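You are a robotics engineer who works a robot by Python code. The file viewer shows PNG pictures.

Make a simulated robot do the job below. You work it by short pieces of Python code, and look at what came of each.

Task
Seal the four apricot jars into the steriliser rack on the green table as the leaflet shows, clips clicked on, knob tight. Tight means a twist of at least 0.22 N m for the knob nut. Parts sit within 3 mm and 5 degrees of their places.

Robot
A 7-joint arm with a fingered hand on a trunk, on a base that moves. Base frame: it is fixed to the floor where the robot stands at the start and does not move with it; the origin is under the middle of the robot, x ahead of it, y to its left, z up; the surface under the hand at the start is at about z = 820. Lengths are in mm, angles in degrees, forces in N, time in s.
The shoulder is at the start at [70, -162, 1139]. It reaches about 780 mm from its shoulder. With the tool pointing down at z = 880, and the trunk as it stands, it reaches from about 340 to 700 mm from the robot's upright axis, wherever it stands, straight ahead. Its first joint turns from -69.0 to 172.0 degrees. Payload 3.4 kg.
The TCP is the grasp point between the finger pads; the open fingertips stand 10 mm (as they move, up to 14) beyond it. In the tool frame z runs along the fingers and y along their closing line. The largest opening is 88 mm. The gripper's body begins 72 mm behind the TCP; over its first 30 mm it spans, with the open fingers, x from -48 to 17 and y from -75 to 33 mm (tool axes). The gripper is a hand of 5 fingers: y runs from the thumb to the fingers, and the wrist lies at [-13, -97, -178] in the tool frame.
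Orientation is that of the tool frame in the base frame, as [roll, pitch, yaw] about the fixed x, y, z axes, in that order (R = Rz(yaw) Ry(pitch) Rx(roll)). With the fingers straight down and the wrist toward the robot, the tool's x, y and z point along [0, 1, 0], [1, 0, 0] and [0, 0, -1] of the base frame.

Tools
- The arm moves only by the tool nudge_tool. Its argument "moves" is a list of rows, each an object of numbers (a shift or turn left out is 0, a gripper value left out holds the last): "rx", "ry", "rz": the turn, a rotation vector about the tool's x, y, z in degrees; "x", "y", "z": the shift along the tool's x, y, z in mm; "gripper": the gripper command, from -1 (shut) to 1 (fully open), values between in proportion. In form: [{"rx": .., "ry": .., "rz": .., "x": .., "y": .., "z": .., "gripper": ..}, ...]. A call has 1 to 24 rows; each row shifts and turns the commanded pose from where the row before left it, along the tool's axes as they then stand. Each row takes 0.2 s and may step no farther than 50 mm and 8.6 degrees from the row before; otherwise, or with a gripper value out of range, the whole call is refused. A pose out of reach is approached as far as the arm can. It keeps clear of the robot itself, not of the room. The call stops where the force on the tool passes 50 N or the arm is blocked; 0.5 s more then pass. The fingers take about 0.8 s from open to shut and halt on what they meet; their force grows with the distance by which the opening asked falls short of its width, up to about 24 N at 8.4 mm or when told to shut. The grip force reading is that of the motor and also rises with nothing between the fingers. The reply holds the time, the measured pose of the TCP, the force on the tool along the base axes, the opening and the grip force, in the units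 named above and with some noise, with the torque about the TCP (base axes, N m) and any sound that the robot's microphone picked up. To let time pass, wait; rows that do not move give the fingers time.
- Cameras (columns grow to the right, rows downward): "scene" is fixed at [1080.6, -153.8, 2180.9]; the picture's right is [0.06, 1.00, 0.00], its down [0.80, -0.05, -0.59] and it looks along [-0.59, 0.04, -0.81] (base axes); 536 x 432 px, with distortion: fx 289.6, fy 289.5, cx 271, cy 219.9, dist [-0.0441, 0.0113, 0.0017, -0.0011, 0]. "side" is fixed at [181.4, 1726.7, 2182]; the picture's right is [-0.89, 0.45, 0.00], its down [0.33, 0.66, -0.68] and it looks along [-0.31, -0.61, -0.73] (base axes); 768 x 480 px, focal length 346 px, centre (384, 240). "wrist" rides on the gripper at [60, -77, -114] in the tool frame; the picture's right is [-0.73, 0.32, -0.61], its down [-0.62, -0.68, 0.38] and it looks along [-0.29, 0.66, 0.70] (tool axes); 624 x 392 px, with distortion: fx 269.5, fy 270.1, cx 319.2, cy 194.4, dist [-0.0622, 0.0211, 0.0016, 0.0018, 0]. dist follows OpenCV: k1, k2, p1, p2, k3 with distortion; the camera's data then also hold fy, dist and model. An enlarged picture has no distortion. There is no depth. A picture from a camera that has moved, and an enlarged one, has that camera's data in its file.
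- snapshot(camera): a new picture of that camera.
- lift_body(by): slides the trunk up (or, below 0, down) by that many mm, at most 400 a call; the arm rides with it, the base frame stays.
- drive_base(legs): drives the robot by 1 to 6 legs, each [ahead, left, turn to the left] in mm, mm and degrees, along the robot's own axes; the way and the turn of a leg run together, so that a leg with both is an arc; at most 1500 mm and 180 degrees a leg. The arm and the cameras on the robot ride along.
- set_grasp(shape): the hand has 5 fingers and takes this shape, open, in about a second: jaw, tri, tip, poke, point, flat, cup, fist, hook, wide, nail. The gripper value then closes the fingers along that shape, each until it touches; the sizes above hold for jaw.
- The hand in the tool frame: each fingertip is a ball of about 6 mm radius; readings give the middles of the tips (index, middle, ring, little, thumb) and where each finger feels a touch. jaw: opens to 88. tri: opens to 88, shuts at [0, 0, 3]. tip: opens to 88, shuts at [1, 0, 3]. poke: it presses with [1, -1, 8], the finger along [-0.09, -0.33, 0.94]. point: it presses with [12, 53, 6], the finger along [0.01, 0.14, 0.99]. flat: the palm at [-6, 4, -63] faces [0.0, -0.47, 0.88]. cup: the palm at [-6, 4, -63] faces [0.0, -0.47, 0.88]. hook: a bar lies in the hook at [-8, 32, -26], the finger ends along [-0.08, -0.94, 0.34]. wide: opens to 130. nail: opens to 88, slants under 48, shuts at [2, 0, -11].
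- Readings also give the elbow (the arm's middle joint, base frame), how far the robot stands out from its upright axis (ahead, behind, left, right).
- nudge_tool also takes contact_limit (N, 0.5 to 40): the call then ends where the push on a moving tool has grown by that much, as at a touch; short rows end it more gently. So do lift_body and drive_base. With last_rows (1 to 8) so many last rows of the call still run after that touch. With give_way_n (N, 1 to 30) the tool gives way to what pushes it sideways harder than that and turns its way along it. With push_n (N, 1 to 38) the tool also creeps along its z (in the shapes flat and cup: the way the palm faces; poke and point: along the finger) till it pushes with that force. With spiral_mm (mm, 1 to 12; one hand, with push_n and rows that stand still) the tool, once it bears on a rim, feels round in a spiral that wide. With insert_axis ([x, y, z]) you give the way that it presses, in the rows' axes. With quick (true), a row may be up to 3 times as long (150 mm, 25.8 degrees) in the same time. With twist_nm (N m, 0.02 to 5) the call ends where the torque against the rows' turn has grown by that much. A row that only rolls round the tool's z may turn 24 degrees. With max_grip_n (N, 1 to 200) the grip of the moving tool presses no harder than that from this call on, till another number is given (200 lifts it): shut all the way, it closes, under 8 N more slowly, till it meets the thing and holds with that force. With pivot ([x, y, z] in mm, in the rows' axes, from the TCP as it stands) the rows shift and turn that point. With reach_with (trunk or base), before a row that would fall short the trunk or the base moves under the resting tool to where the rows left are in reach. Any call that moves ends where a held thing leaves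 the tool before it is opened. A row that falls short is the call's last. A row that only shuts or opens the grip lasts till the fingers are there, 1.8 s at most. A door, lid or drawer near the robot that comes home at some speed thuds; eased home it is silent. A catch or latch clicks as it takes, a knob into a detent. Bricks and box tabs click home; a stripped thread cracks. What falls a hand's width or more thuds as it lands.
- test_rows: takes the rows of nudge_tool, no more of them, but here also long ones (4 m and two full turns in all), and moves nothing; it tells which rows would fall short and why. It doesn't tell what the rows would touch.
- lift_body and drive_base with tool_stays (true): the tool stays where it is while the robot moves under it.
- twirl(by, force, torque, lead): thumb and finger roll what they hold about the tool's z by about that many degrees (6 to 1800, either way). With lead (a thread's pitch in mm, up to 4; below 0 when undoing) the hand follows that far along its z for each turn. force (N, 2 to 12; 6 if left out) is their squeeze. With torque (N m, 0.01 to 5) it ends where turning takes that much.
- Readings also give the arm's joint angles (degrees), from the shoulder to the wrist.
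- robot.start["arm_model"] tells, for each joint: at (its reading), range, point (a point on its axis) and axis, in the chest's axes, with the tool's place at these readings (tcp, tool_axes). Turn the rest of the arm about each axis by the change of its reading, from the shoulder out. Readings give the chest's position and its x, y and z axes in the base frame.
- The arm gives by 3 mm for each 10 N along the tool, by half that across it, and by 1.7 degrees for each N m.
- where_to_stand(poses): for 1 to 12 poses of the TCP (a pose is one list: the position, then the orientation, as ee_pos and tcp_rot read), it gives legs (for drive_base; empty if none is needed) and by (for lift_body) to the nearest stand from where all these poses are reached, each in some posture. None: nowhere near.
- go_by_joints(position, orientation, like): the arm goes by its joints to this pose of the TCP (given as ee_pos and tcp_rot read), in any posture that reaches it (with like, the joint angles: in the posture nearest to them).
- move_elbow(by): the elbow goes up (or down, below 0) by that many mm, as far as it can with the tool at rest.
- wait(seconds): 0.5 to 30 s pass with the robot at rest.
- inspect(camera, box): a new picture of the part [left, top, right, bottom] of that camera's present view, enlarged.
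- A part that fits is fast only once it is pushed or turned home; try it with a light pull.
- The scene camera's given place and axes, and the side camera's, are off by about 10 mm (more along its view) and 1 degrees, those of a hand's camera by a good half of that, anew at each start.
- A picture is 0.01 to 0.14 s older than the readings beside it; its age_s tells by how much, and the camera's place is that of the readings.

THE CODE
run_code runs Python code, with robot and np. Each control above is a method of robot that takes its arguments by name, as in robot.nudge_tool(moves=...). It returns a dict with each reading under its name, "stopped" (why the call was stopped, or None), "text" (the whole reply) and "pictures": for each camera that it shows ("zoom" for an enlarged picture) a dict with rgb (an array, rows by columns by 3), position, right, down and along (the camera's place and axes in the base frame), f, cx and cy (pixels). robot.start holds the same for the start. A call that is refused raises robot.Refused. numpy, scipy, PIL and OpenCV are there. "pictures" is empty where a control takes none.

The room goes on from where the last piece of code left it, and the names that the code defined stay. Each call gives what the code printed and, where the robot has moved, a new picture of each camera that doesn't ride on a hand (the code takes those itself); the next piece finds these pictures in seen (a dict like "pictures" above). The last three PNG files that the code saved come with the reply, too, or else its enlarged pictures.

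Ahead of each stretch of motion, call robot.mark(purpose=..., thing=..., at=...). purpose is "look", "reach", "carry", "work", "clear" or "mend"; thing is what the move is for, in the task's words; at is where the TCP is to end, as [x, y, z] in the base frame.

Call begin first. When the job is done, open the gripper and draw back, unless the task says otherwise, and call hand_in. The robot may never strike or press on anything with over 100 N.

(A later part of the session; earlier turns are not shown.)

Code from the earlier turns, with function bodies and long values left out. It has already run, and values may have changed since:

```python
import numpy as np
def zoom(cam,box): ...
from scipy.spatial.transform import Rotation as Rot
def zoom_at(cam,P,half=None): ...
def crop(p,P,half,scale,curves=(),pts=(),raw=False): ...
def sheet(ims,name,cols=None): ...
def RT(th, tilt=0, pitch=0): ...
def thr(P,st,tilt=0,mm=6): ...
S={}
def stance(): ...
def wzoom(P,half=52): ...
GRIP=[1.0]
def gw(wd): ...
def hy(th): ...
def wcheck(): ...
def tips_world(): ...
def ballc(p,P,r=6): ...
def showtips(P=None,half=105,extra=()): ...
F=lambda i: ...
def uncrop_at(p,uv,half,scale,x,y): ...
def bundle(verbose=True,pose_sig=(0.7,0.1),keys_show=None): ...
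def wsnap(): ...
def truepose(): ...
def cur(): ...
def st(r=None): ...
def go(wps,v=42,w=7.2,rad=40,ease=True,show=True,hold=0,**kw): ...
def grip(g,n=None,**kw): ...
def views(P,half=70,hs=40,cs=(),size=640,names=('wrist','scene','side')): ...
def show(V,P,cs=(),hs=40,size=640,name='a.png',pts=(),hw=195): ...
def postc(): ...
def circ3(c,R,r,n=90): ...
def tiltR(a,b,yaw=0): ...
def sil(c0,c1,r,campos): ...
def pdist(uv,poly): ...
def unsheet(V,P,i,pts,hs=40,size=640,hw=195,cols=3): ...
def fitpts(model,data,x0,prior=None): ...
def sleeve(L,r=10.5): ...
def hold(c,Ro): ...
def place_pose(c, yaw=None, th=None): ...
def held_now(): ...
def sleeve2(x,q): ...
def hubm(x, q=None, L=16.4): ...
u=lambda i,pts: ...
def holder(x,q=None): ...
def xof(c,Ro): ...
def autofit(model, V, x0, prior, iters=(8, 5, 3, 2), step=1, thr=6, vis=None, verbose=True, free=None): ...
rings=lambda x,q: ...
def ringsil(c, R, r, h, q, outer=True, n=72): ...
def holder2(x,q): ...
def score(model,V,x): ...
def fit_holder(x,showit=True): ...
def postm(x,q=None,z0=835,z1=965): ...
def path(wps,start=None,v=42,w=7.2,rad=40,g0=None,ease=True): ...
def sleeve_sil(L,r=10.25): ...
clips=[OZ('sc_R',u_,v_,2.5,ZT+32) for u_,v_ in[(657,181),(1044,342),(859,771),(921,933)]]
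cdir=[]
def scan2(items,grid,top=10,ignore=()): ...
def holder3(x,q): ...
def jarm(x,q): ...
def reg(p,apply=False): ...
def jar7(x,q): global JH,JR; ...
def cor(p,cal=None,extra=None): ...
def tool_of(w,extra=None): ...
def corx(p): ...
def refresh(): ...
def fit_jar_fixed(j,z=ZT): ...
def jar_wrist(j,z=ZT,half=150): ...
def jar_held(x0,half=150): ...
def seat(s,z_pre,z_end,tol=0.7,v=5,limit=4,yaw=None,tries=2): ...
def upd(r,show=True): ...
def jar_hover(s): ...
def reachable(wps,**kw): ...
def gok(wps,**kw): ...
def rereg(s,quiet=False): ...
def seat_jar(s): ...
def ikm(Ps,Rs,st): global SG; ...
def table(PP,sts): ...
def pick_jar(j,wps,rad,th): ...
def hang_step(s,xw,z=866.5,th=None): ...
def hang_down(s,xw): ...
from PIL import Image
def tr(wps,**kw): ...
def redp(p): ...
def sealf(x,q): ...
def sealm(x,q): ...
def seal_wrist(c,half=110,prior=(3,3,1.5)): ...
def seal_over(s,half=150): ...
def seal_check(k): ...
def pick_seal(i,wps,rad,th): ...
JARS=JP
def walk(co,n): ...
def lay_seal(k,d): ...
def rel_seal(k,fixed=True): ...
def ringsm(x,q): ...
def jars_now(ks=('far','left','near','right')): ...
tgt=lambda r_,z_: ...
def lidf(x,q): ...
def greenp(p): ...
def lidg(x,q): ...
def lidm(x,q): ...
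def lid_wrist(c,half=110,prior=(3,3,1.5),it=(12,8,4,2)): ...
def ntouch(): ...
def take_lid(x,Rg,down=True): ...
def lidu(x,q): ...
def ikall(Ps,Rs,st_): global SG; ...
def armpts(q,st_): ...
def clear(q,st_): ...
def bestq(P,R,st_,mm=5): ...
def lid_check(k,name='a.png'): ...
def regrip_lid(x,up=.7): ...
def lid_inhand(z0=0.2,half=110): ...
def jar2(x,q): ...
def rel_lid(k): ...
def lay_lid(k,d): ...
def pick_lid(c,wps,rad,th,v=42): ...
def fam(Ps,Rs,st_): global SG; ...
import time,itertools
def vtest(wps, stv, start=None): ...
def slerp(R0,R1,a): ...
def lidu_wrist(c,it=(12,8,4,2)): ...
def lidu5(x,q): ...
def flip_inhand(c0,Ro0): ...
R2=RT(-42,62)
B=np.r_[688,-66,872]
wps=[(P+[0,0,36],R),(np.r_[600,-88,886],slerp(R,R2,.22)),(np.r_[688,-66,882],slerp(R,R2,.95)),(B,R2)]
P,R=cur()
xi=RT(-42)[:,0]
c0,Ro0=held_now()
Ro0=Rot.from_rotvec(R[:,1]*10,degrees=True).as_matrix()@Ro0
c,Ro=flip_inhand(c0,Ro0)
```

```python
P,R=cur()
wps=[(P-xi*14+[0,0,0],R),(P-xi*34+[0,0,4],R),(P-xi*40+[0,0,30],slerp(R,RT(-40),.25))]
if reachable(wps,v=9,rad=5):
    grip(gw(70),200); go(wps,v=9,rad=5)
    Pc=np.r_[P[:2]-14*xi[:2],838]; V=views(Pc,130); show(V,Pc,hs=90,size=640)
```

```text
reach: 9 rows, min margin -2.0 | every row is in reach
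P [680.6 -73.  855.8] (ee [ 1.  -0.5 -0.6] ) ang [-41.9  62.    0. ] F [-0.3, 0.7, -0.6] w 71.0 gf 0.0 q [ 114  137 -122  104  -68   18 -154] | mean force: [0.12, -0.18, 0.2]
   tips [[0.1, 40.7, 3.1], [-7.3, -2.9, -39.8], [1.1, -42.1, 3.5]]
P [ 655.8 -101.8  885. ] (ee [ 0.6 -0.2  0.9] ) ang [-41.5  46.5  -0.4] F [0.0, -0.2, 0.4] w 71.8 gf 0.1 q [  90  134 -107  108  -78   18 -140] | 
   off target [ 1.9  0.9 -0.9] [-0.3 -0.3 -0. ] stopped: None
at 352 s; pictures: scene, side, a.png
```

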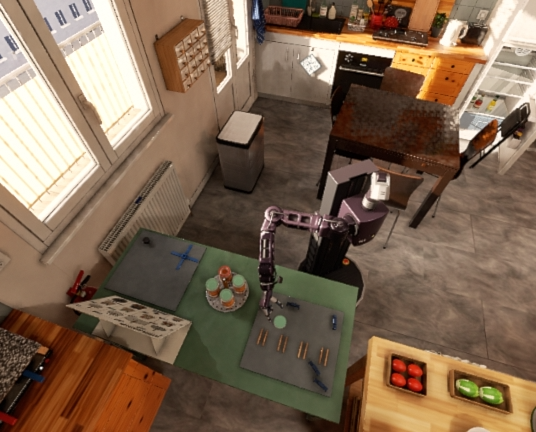

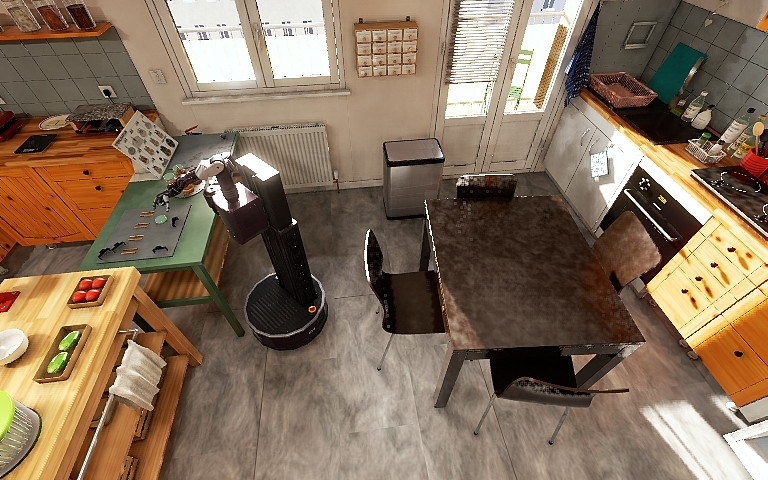

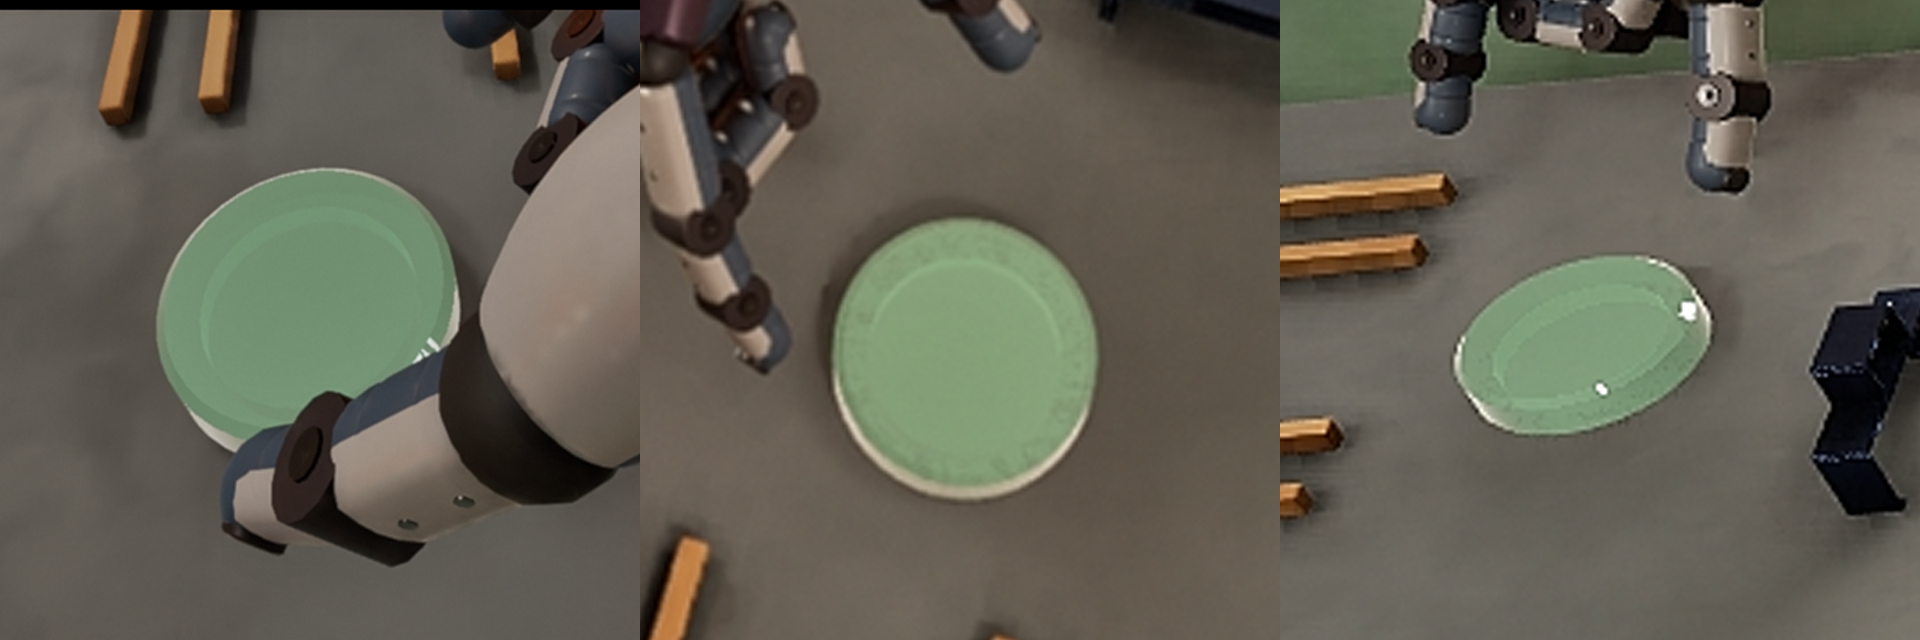

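```python
cc=[]
for o in itertools.product((-4,0,4),(-4,0,4)):
    x_=autofit(lidm,V[1:],[Pc[0]+2+o[0],Pc[1]+o[1],838],[4,4,.5],iters=(12,8,4,2),thr=3,verbose=False); cc.append((score(lidm,V[1:],x_),x_))
L4=max(cc,key=lambda a:a[0])[1]; print(L4.round(1),thr(L4,stance()),'|',thr(L4+[0,0,40],stance()))
upd(robot.set_grasp(shape='tri')); GRIP[0]=1.0
P,R=cur()
ok=pick_lid(L4,[],[],-25); print(ok)
```

```text
[677.8 -82.6 837.9] -65..0 | -60..-5
P [ 655.4 -102.3  884.6] (ee [ 0.6 -0.2  0.9] ) ang [-41.5  46.5  -0.4] F [0.5, 0.3, -1.0] w 81.6 gf 0.0 q [  90  134 -107  108  -78   18 -140] | 
  reach: 11 rows, min margin 16.0 | every row is in reach
P [677.  -83.5 854.6] (ee [ 0.7 -0.  -0.3] ) ang [-25.1   0.2   0.3] F [0.0, -0.4, -1.0] w 69.7 gf 0.0 q [  64  117  -86  115 -123   45 -115] | 
   off target [-0.8 -0.8  0.4] [ 0.3  0.2 -0.1] stopped: None
autofit [678.25 -82.63 838.17] n [139] inl 0.96
   in tool [ 1.2  0.9 16.5]
P [677.1 -81.5 838.4] (ee [ 1.3  0.9 -0. ] ) ang [-25.1  -0.1  -0.2] F [-1.0, 1.0, 2.3] w 67.1 gf 6.9 q [  64  116  -89  115 -128   44 -111] | touch: [-, [-5.8, 29.6, 3.0], -, -, [3.1, -38.7, 10.3]] | stopped in row 9: the force on the tool changed by as much as was asked; the commanded pose now lies on the row's line, as far along as the tool got
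   off target [-1.2  1.2  3.8] [-0.2 -0.1 -0.1] stopped: stopped in row 9: the force on the tool changed by as much as was asked; the commanded pose now lies on the row's line, as far along as the tool got
autofit [677.1  -82.14 838.54] n [132] inl 0.96
   in tool [-0.6  0.3 -0.1]
P [677.8 -82.1 837.6] (ee [ 1.4  0.1 -0.5] ) ang [-25.2  -0.   -0.3] F [0.0, -0.2, 0.0] w 53.0 gf 7.4 q [  64  116  -89  115 -128   44 -111] | touch: [[6.3, 27.3, 4.3], [-6.0, 27.8, 3.3], -, -, [-0.1, -29.8, 1.6]]
in hand [-1.16 -0.81  1.49] [-0.001 -0.011 -1.   ]
False
at 359 s; pictures: scene, side, c.png
```

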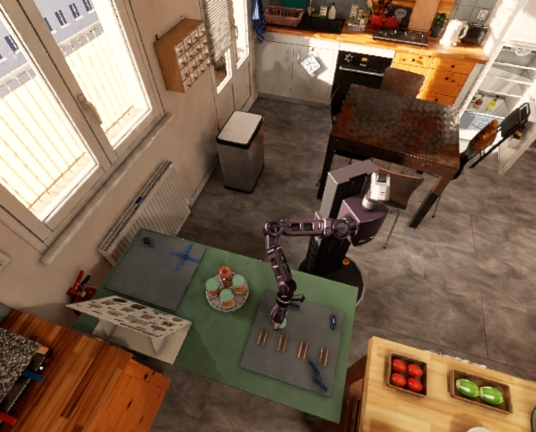

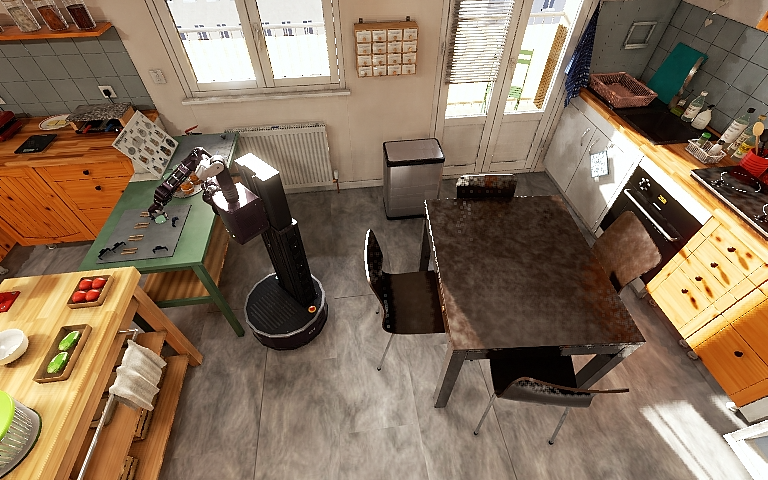

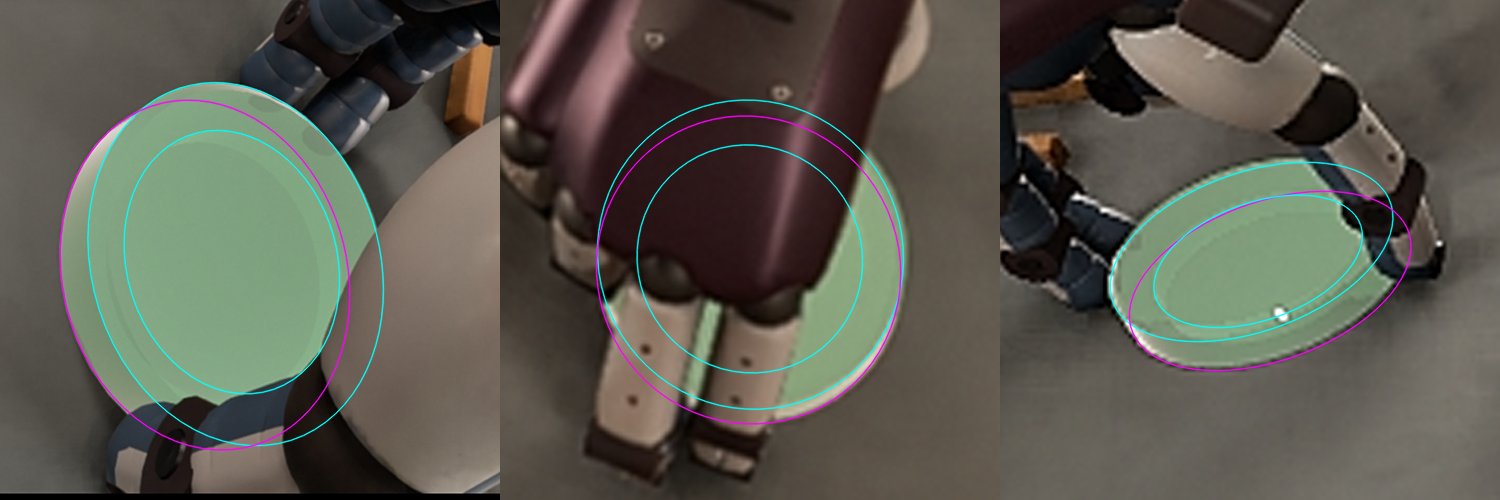

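```python
P,R=cur(); w=wzoom(P,100)
for z0 in (-1,0,1,2):
    c=P+R@[-.8,-1.2,z0]; x=autofit(lidm,[w],c,[2,2,3],iters=(5,3,2),thr=3,verbose=False); print(z0,round(score(lidm,[w],x),2),(R.T@(x-P)).round(2))
print(S['fingertips'])
show([w],P,lambda z:list(lidm(x,cor(z)).values()),size=660,hw=170)
```

```text
-1 9.23 [-0.7  -1.85 -0.19]
0 9.24 [-0.71 -1.83 -0.15]
1 9.25 [-0.71 -1.83 -0.15]
2 9.24 [-0.71 -1.83 -0.16]
[[7.2, 31.1, 4.0], [-7.0, 32.0, 2.9], [-21.5, -5.4, -47.1], [-30.4, -6.7, -53.5], [-0.3, -33.4, 2.6]]
at 359 s; pictures: a.png
```

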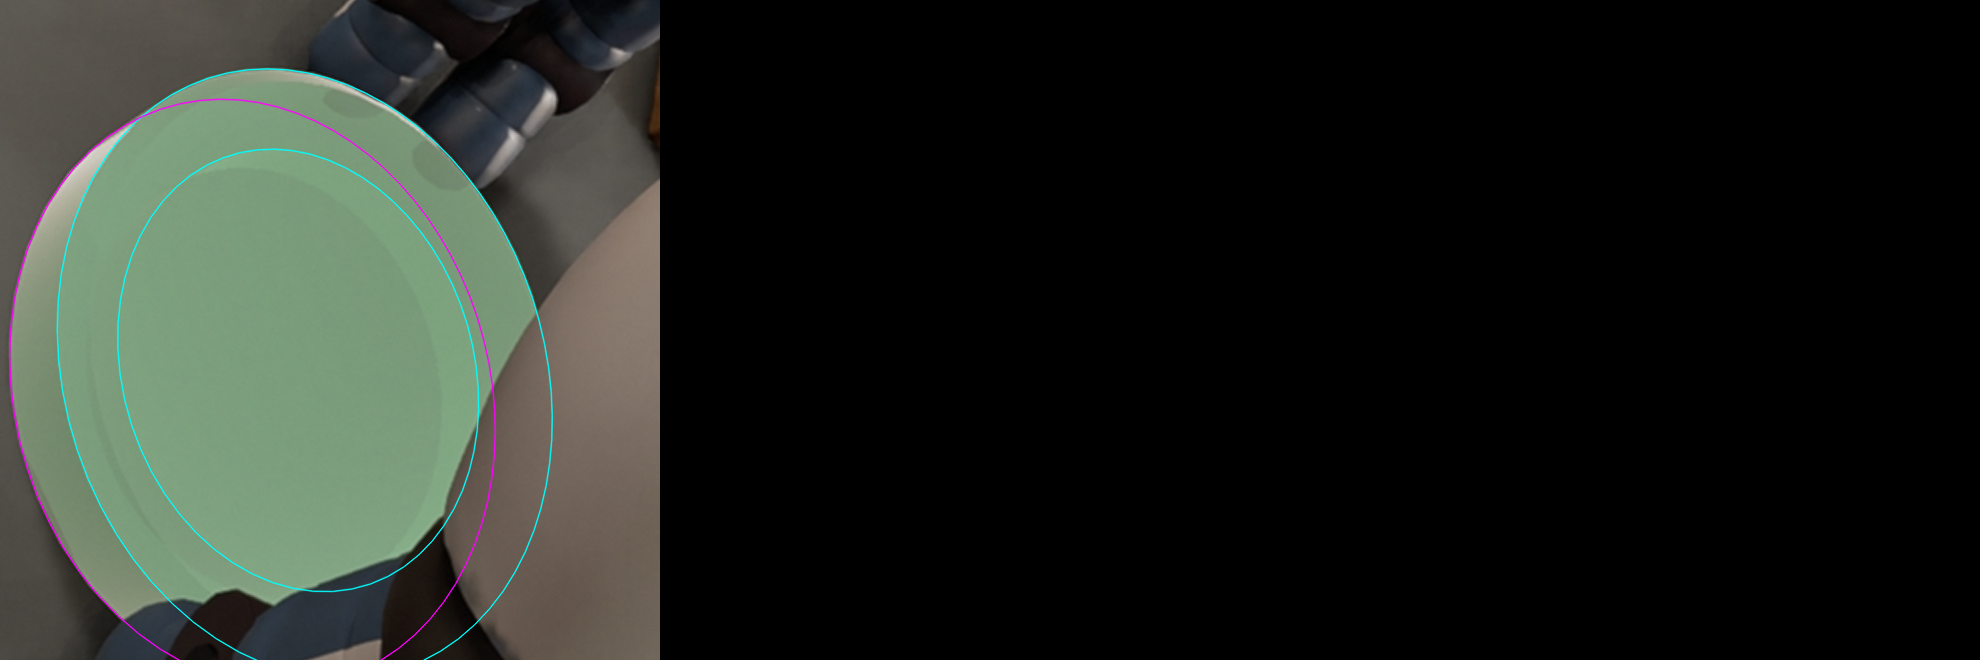

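```python
hold(x[:3],np.eye(3)); s=JARS['near']; robot.mark(purpose='carry',thing='green lid',at=[454,-342,936])
upd(robot.lift_body(by=95))
gok([(np.r_[560,-170,962],RT(-48)),(np.r_[462,-270,964],RT(-68)),place_pose([*s,962],th=-80),place_pose([*s,946],th=-80)],v=32,rad=[50,40,12])
d=rel_lid('near')
```

```text
in hand [-0.71 -1.83 -0.16] [-0.     0.005 -1.   ]
P [677.8 -83.5 932.5] (ee [1.6 1.2 0. ] ) ang [-25.2   0.   -0.3] F [0.1, -0.5, -1.1] w 52.1 gf 6.6 q [  64  116  -89  115 -128   43 -111] | touch: [[5.5, 26.8, 4.0], [-6.1, 26.6, 3.3], -, -, [-0.1, -29.4, 3.1]]
  reach: 16 rows, min margin 8.0 | every row is in reach
P [ 457.4 -344.2  947.1] (ee [-0.  -0.2  0.5] ) ang [-79.8  -0.3  -0.4] F [0.6, 0.3, -0.6] w 52.7 gf 6.8 q [  66  134 -105   84 -110   40 -109] | touch: [[6.4, 26.7, 3.6], [-5.5, 28.4, 3.6], -, -, [-0.8, -29.5, 3.3]]
   off target [2.1 0.4 1.2] [-0.1  0.2  0.2] stopped: None
holes 8 median offset px [-3.7 -0.2] f 364.1
  reg [-2.03 -1.55  0.23 -0.01  0.   -0.03] rms 1.04
autofit [ 454.83 -343.83  946.55   -0.55    0.2 ] n [106] inl 0.81
in hand [-0.85 -1.64  0.48] [ 0.    -0.002 -1.   ]
wrist: jar [-0.4  1.2] lid-jar [  0.99  -2.08 117.55]
fixed: lid-jar [  0.9   -1.16 118.16]
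at 364 s; pictures: scene, side, b.png
```

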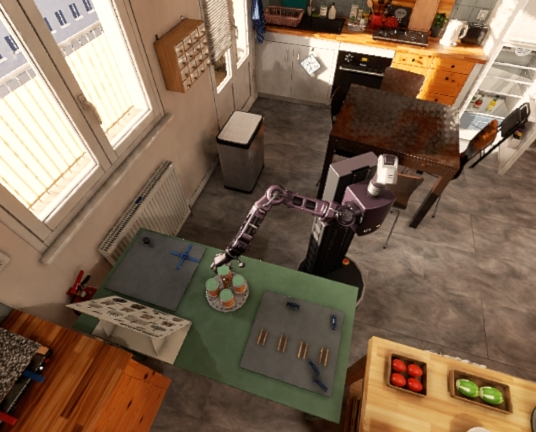

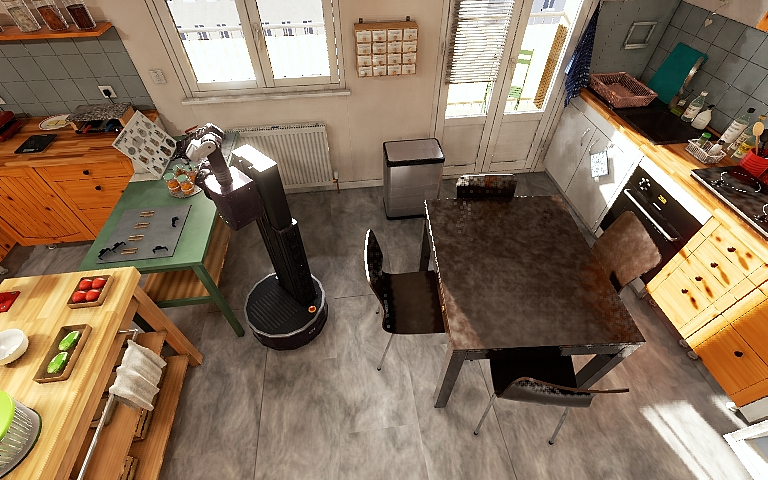

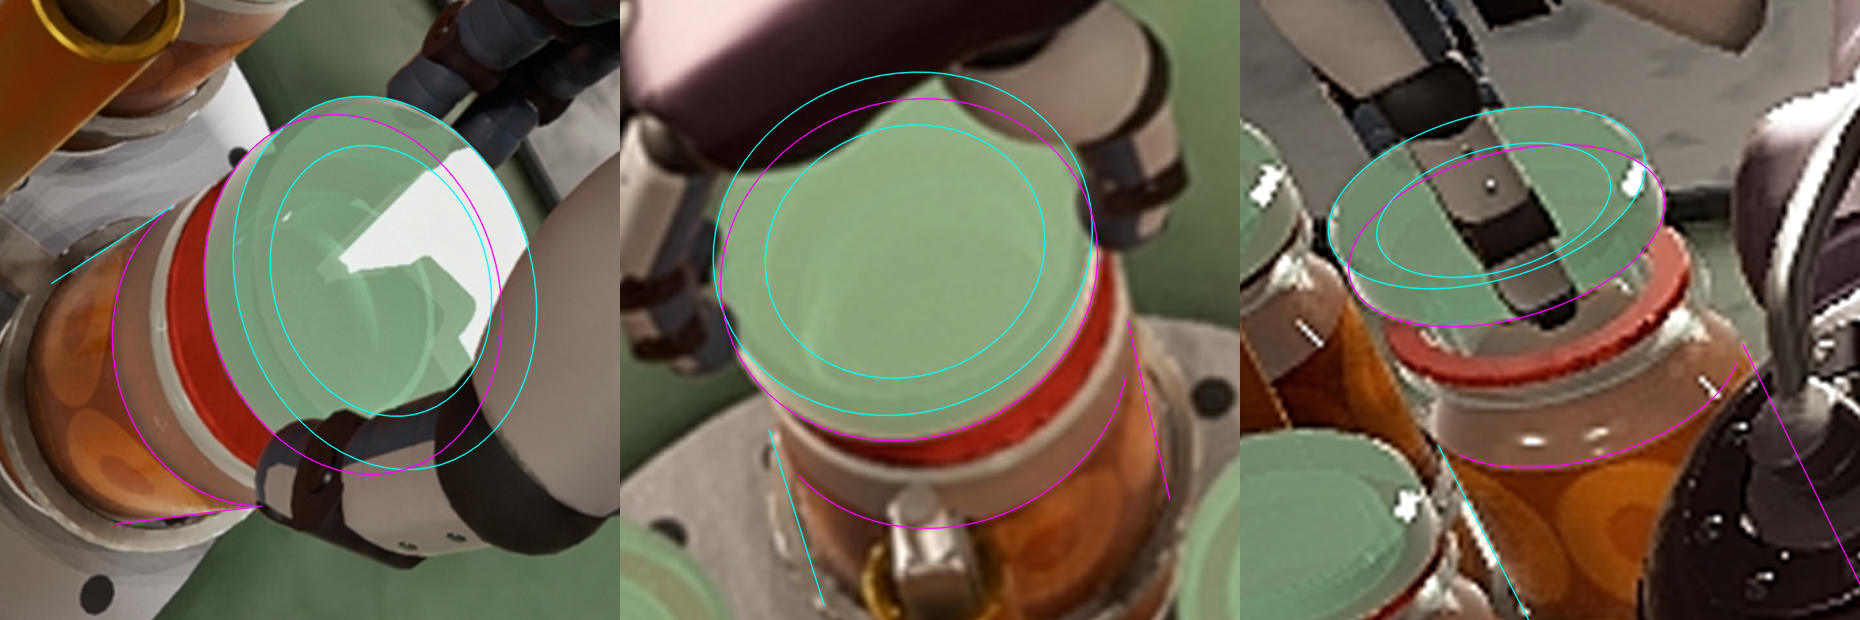

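```python
JARS['near']=np.array([453.9,-341.8])
d=lay_lid('near',np.array([.95,-2.05,117.8]))
if d[2]<107.7:
    robot.mark(purpose='clear',thing='green lid',at=[455,-342,965]); grip(gw(70),200); xs=lid_check('near')
```

```text
holes 7 median offset px [-2.4 -1.9] f 364.1
  reg [-0.72 -0.31 -0.52  0.01  0.   -0.09] rms 0.26
autofit [ 453.62 -341.57  940.6     0.07   -0.21] n [106] inl 0.86
in hand [-0.92 -1.18  1.05] [-0.005 -0.002 -1.   ]
wrist: jar [0.1 0.2] lid-jar [ -0.33   0.04 111.6 ]
fixed: lid-jar [ -0.     0.25 112.27]
P [ 456.1 -342.6  935.8] (ee [1.  0.2 0.6] ) ang [-79.9  -0.1   0.1] F [0.1, -0.1, 1.0] w 52.3 gf 7.1 q [  67  133 -107   84 -110   38 -108] | touch: [[5.6, 27.1, 4.5], [-6.2, 28.1, 3.0], -, -, [0.0, -29.2, 2.9]] | stopped in row 5: the force on the tool changed by as much as was asked; the commanded pose now lies on the row's line, as far along as the tool got
   off target [1.2 0.  3.1] [-0.   0.  -0.1] stopped: stopped in row 5: the force on the tool changed by as much as was asked; the commanded pose now lies on the row's line, as far along as the tool got
holes 8 median offset px [-2.5 -2.1] f 364.1
  reg [-1.36 -0.11  0.35  0.    0.   -0.02] rms 1.06
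autofit [ 453.15 -342.23  934.35   -1.3    -0.66] n [106] inl 0.82
in hand [-1.09 -0.67  1.45] [-0.008 -0.026 -1.   ]
wrist: jar [-0.1  0.3] lid-jar [ -0.7   -0.7  105.35]
fixed: lid-jar [ -0.59   0.19 106.92]
P [ 456.5 -342.5  935.3] (ee [1.  0.3 0.6] ) ang [-79.8  -0.1   0.2] F [-0.3, -0.1, -0.3] w 70.9 gf 0.0 q [  67  133 -107   84 -110   38 -108] | mean force: [-0.06, -0.32, 0.44]
   tips [[7.0, 41.5, 4.3], [-6.8, 41.9, 3.8], [0.4, -42.2, 3.1]]
autofit [ 453.54 -341.6   935.72   -0.5     0.12] n [151, 166] inl 0.64
  vs jar [ -0.36   0.2  106.72]
autofit [ 454.77 -342.54  933.53   -0.8    -2.02] n [112] inl 0.71
at 368 s; pictures: scene, side, b.png, a.png
```

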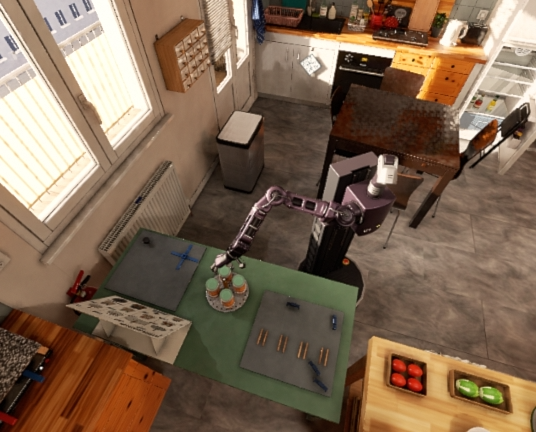

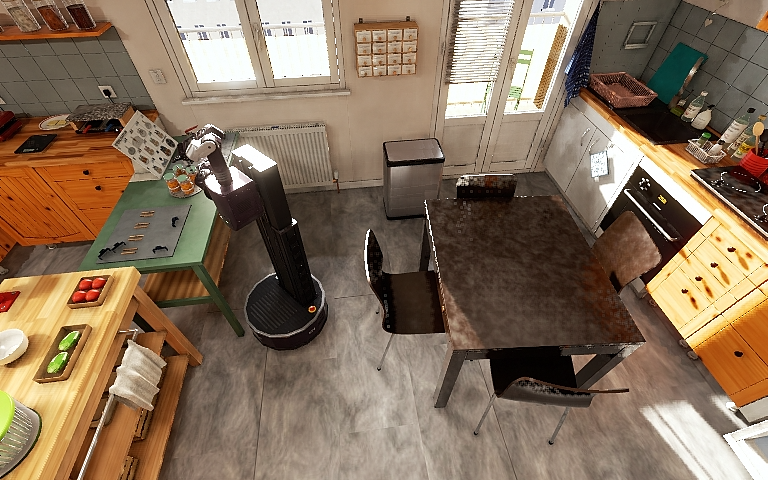

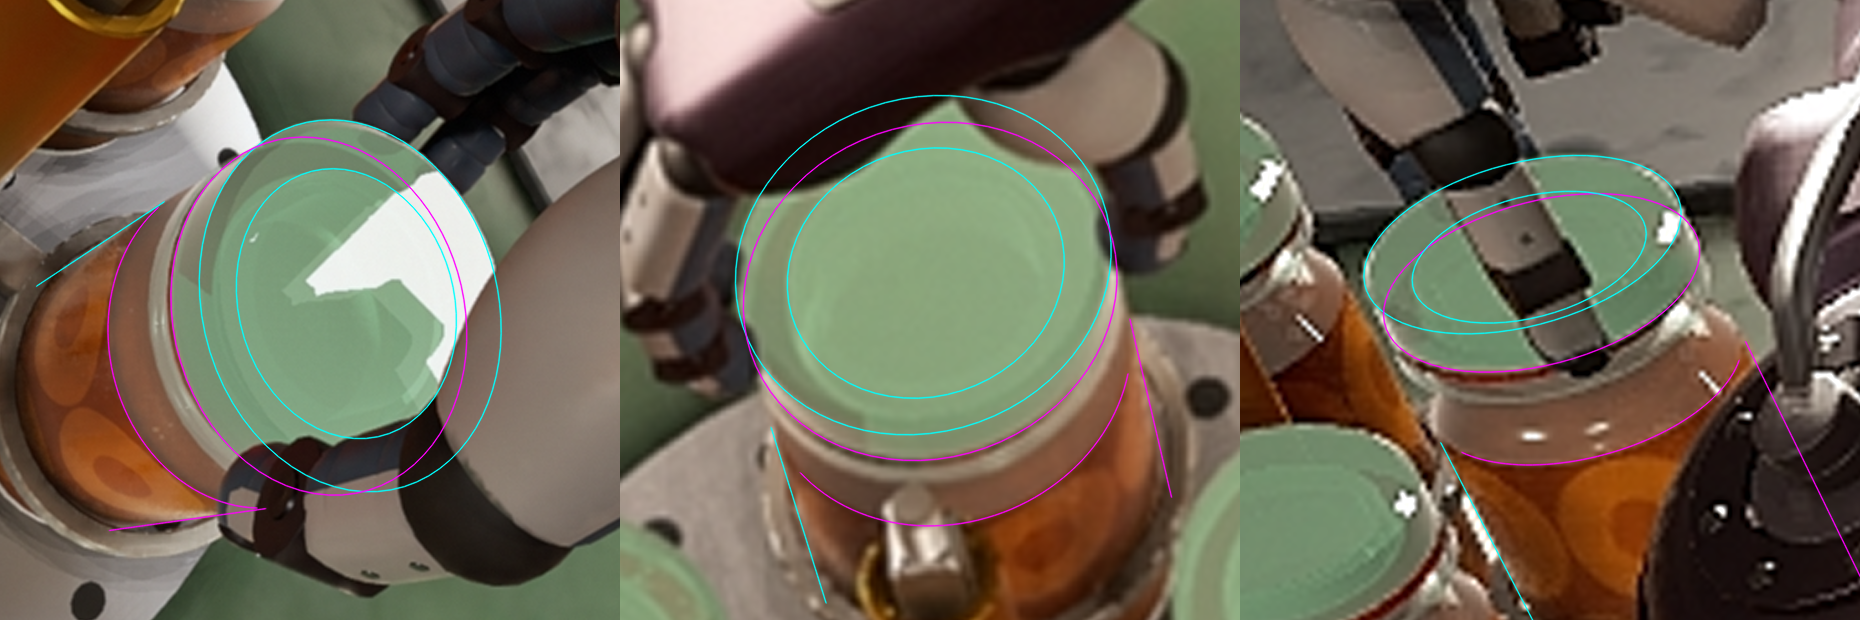

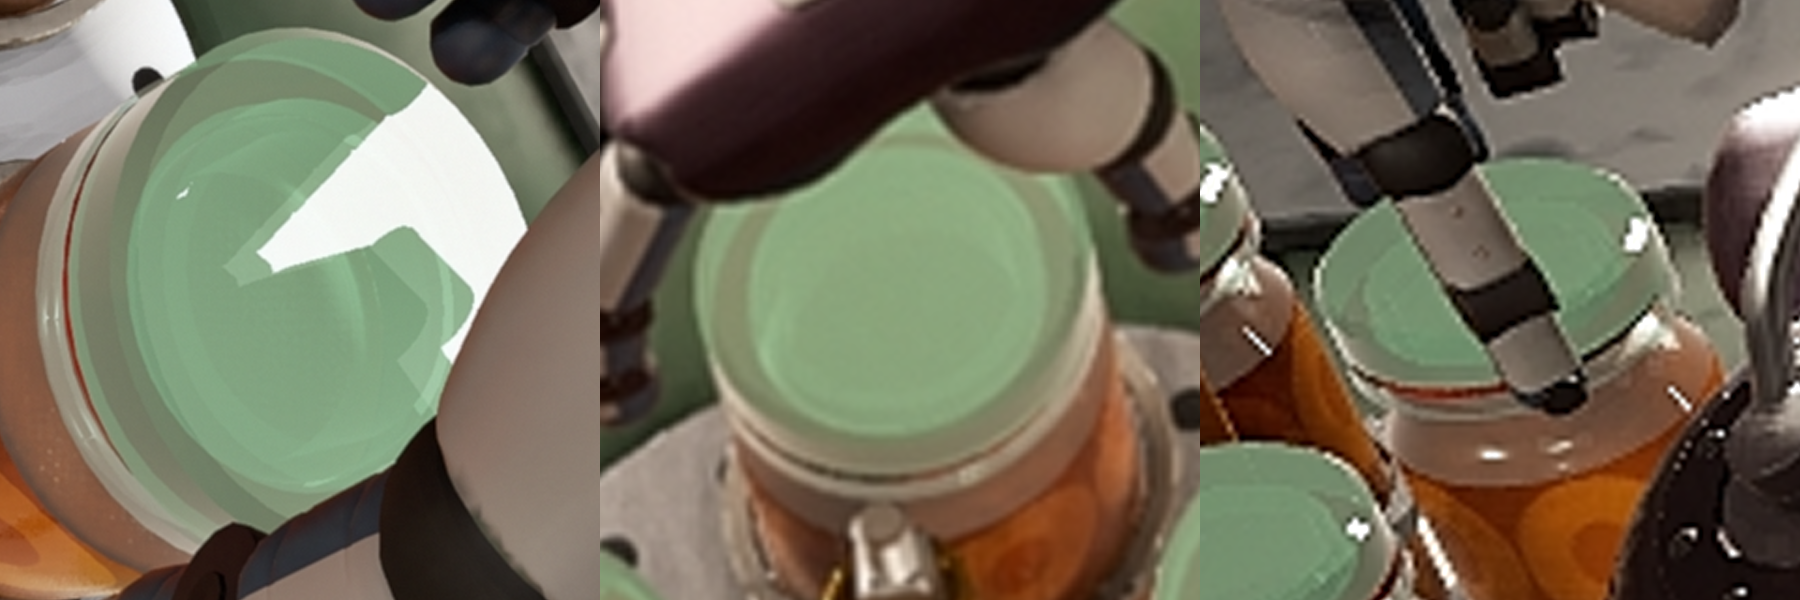

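```python
ims=[]
for c in ('scene','side'):
    for i in range(4):
        Pc=np.r_[clips[i][:2],845]; z=zoom_at(c,Pc); ims.append(crop(z,Pc,50,4.8))
sheet(ims,'a.png',4)
z=zoom('side',[130,135,175,185]); Image.fromarray(z['rgb']).resize((z['rgb'].shape[1]*2,z['rgb'].shape[0]*2),Image.BICUBIC).save('b.png')
z=zoom('scene',[130,305,200,345]); Image.fromarray(z['rgb'][::-1,::-1]).resize((z['rgb'].shape[1]*2,z['rgb'].shape[0]*2),Image.BICUBIC).save('c.png')
```

```text
at 368 s; pictures: a.png, b.png, c.png
```

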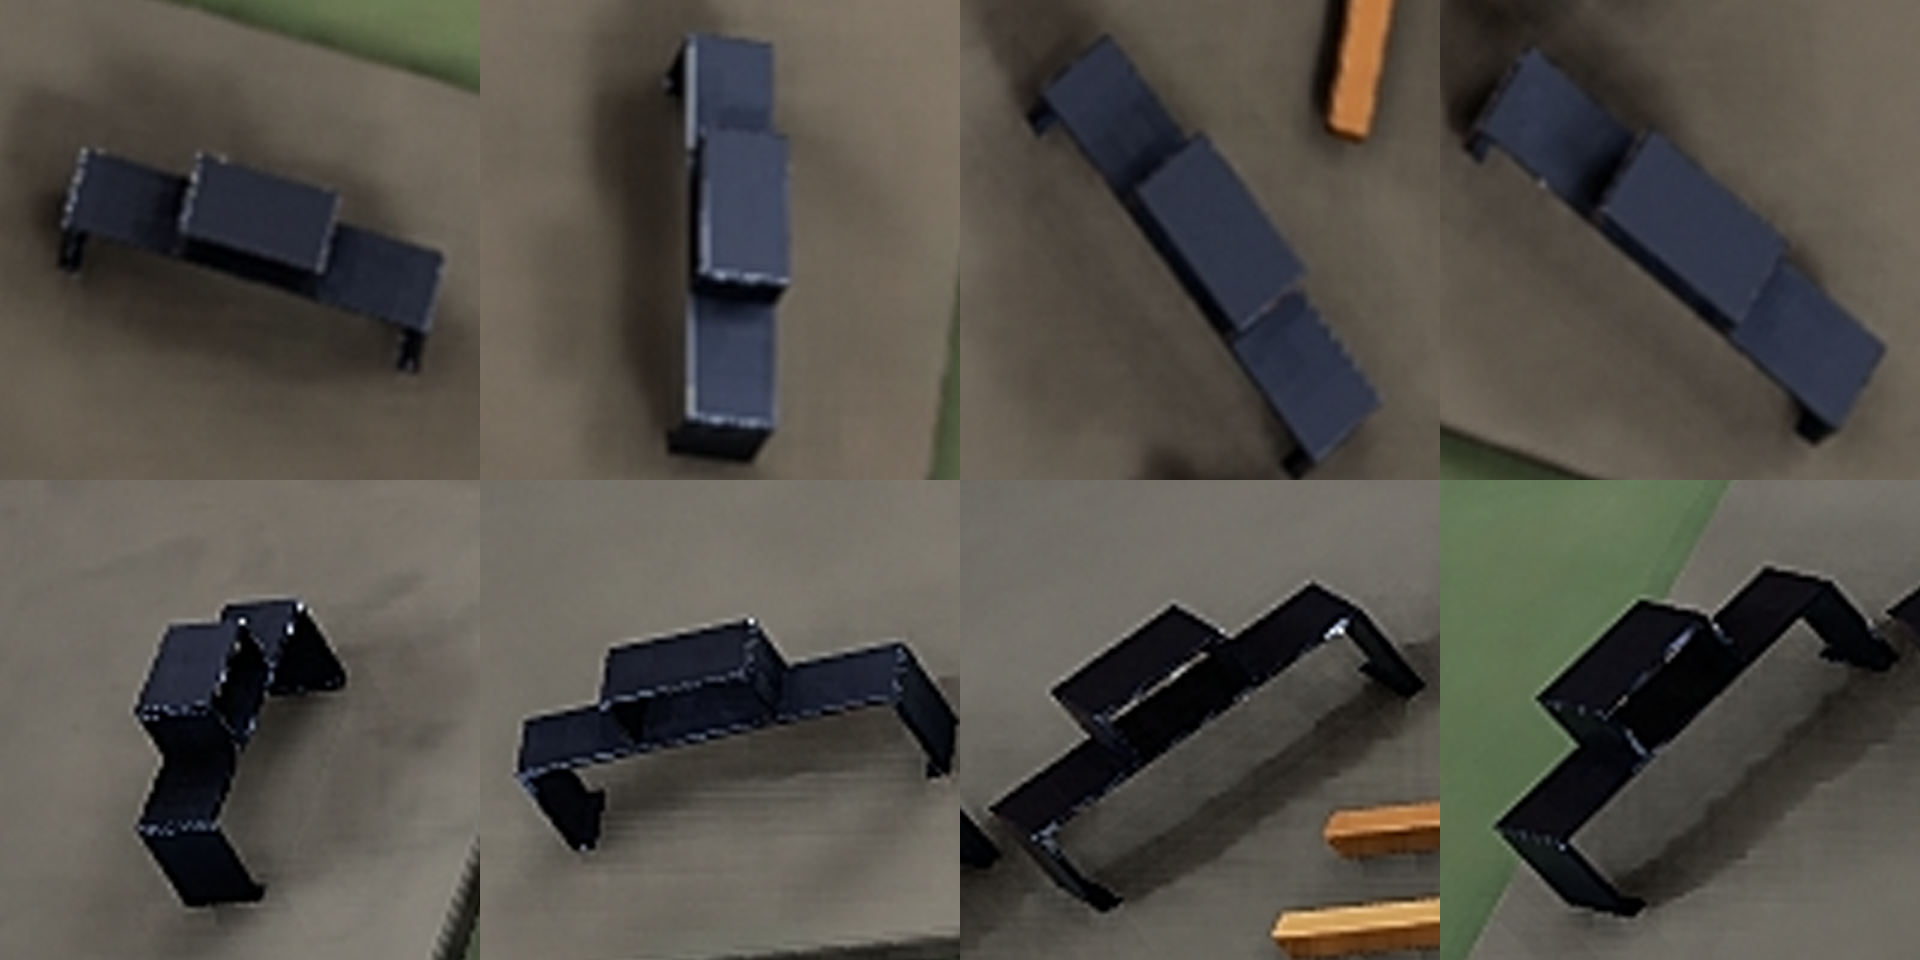

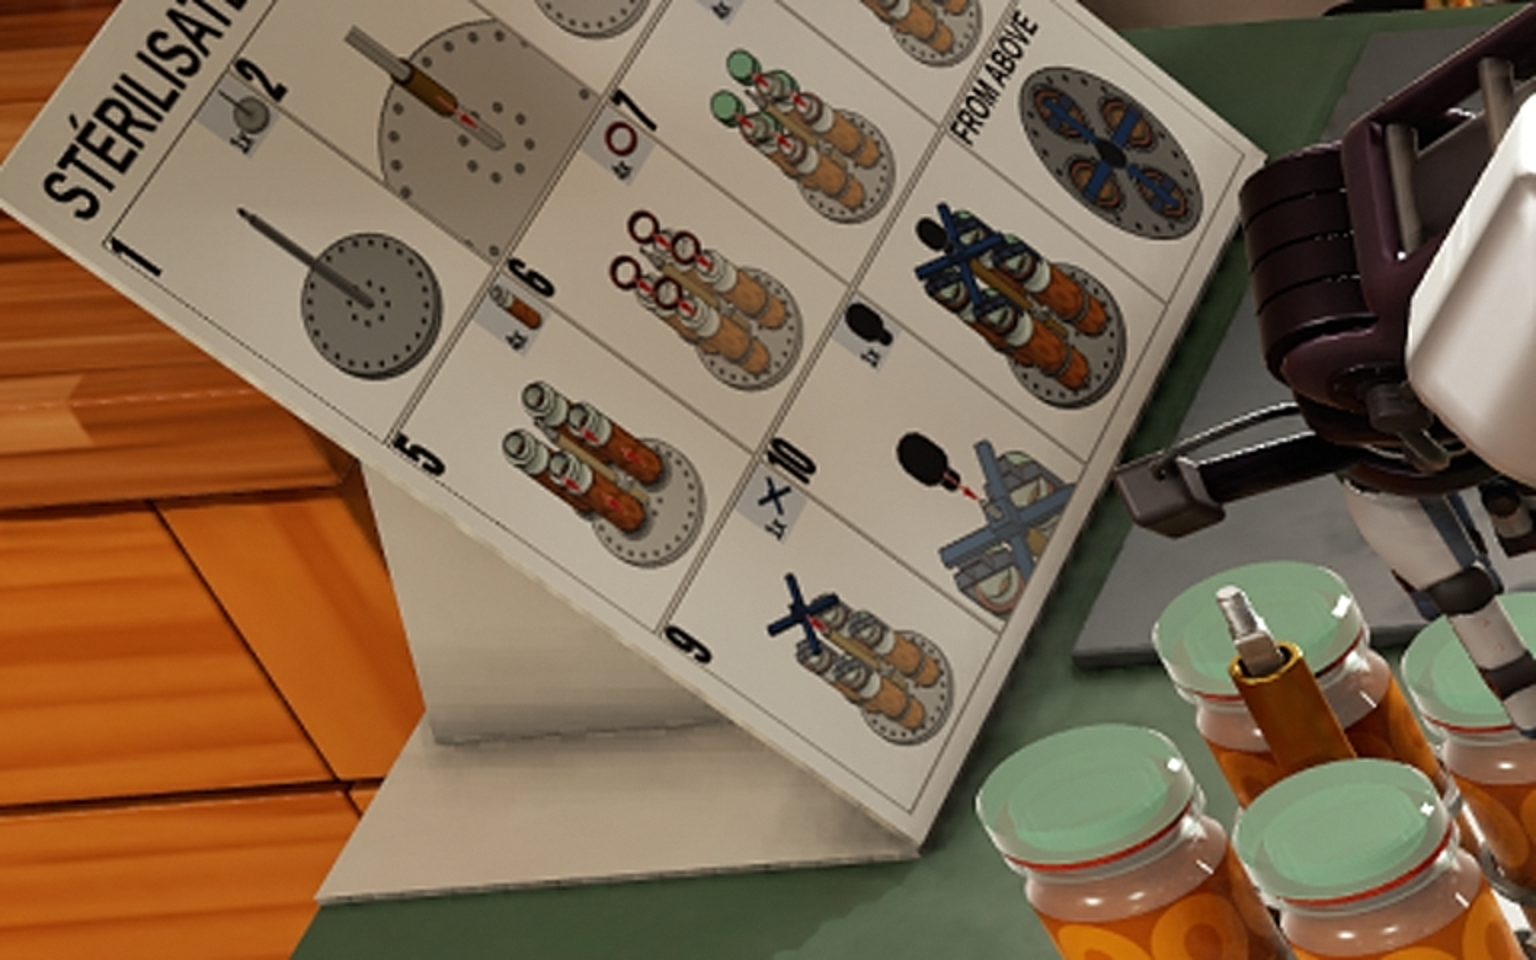

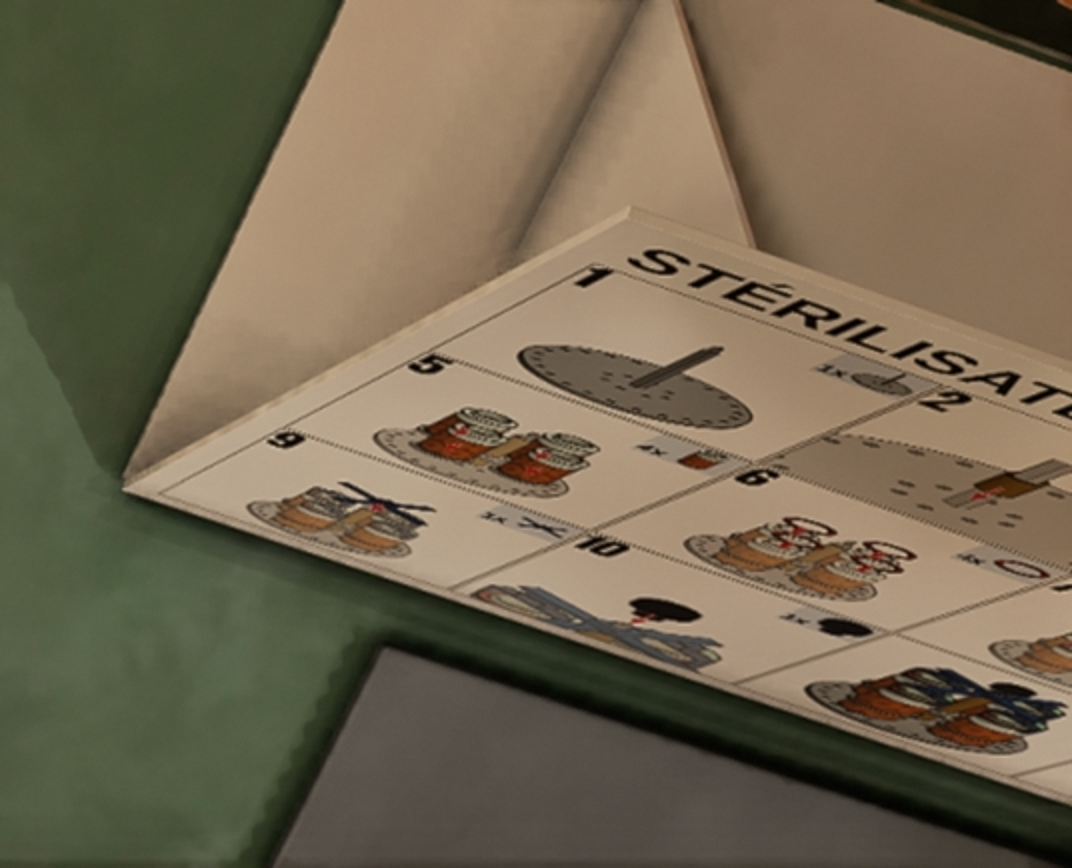

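```python
CP=[62,13.6,25,11,21]  # length, width, loop length, loop height, bridge top above the feet
def clipw(c,Ro,cp,q=None):
    L,W,l,h,H=cp; f=lambda pts:np.array(c)+np.array(pts,float)@Ro.T   # c = centre of the bridge's top
    d={'top':f([[-l/2,-W/2,h],[l/2,-W/2,h],[l/2,W/2,h],[-l/2,W/2,h],[-l/2,-W/2,h]])}
    for s_ in (-1,1):
        d['b%d'%s_]=f([[s_*l/2,-W/2,0],[s_*L/2,-W/2,0],[s_*L/2,W/2,0],[s_*l/2,W/2,0]])
    v=Ro.T@(q['position']-c); n=np.sign(v[1])
    for s_ in (-1,1):
        if s_*v[0]>L/2: d['l%d'%s_]=f([[s_*L/2,-W/2,0],[s_*L/2,-W/2,-H],[s_*L/2,W/2,-H],[s_*L/2,W/2,0]])
        else: d['l%d'%s_]=f([[s_*L/2,n*W/2,0],[s_*L/2,n*W/2,-H]])
    return d
def clipf(x,q): return clipw(x[:3],tiltR(0,0,x[3]),[*x[4:8],x[2]-829],q)
ims=[]; CX=[]
for i in range(4):
    Pc=np.r_[clips[i][:2],845]; V=views(Pc,names=('scene','side'))
    x=autofit(clipf,V,[*clips[i][:2],850,cdir[i],62,13.6,25,11],[2,2,2,3,2,1,2,2],iters=(8,5,3,2)); CX.append(x)
    ims+=[crop(z,Pc,50,4.8,list(clipf(x,cor(z)).values())) for z in V]
sheet(ims[::2]+ims[1::2],'a.png',4); print(np.mean(CX,0)[[2,4,5,6,7]])
```

```text
Traceback (most recent call last):
  File "code184", line 16, in <module>
    x=autofit(clipf,V,[*clips[i][:2],850,cdir[i],62,13.6,25,11],[2,2,2,3,2,1,2,2],iters=(8,5,3,2)); CX.append(x)
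  File "code50", line 27, in autofit
    sol=least_squares(res,x,loss='cauchy',f_scale=max(1,rng/3),max_nfev=15); x=sol.x
  File "code50", line 26, in res
    return np.concatenate([(((proj(q,samples(x,q)[0])-u_)*n).sum(1)/sg)[ok] for q,(u_,n,ok,sg) in zip(qs,tg)]+[3*(x-x0)/prior])
                              ~~~~~~~~~~~~~~~~~~~~~~~^~~
ValueError: operands could not be broadcast together with shapes (168,2) (144,2)
at 368 s; pictures: 1361_zoom.png, 1362_zoom.png
```

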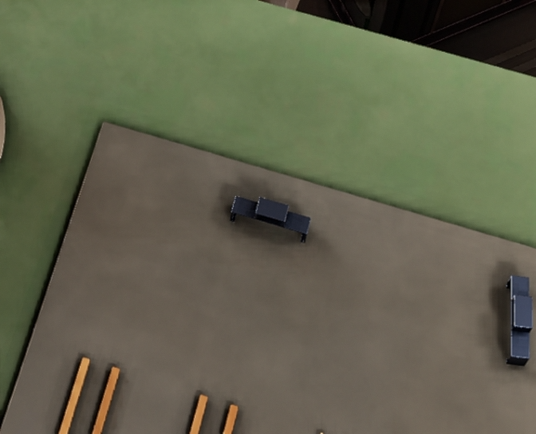

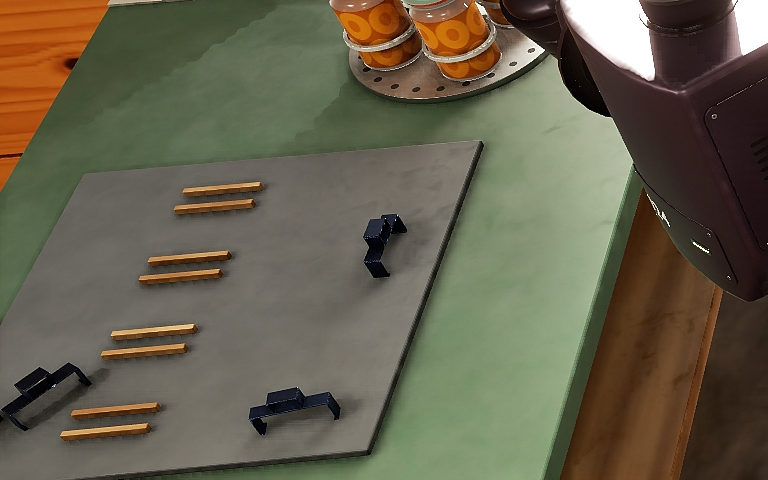

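```python
def clipw(c,Ro,cp,v):
    L,W,l,h,H=cp; f=lambda pts:np.array(c)+np.array(pts,float)@Ro.T   # c = centre of the bridge's top; v = camera in the clip's frame
    d={'top':f([[-l/2,-W/2,h],[l/2,-W/2,h],[l/2,W/2,h],[-l/2,W/2,h],[-l/2,-W/2,h]])}; n=1 if v[1]>0 else -1
    for s_ in (-1,1):
        hid=np.clip(-s_*v[0]/v[2]*h,0,12)
        d['b%d'%s_]=f([[s_*(l/2+hid),-n*W/2,0],[s_*L/2,-n*W/2,0],[s_*L/2,n*W/2,0],[s_*l/2,n*W/2,0]])
        if s_*v[0]>L/2+10: d['l%d'%s_]=f([[s_*L/2,-W/2,0],[s_*L/2,-W/2,-H],[s_*L/2,W/2,-H],[s_*L/2,W/2,0]])
        else: d['l%d'%s_]=f([[s_*L/2,n*W/2,0],[s_*L/2,n*W/2,-H]])
    return d
def mk(c0,R0,fn):
    def m(x,q):
        c,Ro,cp=fn(x); return clipw(c,Ro,cp,R0.T@(q['position']-c0))
    return m
ims=[]; CX=[]
for i in range(4):
    Pc=np.r_[clips[i][:2],850]; V=views(Pc,names=('scene','side')); m=mk(Pc,tiltR(0,0,cdir[i]),lambda x:(x[:3],tiltR(0,0,x[3]),[*x[4:8],x[2]-829]))
    x=autofit(m,V,[*Pc,cdir[i],62,13.6,25,11],[2,2,2,3,2,1,2,2],iters=(8,5,3,2)); CX.append(x)
    ims+=[crop(z,Pc,50,4.8,list(m(x,cor(z)).values())) for z in V]
sheet(ims[::2]+ims[1::2],'a.png',4); print(np.mean(CX,0)[[2,4,5,6,7]])
```

```text
autofit [605.61 -15.78 849.84  71.11  61.89  13.97  25.03  12.39] n [139, 164] inl 0.84
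autofit [692.59 169.74 849.26  -9.95  62.06  14.25  24.39  12.61] n [164, 166] inl 0.85
autofit [883.02  51.86 849.95  34.1   61.93  13.81  23.85  12.38] n [165, 163] inl 0.84
autofit [946.91  69.93 849.88  49.48  61.8   14.08  23.93  12.43] n [162, 161] inl 0.71
[849.73200701  61.91907524  14.02738106  24.29943261  12.45415007]
at 368 s; pictures: a.png
```

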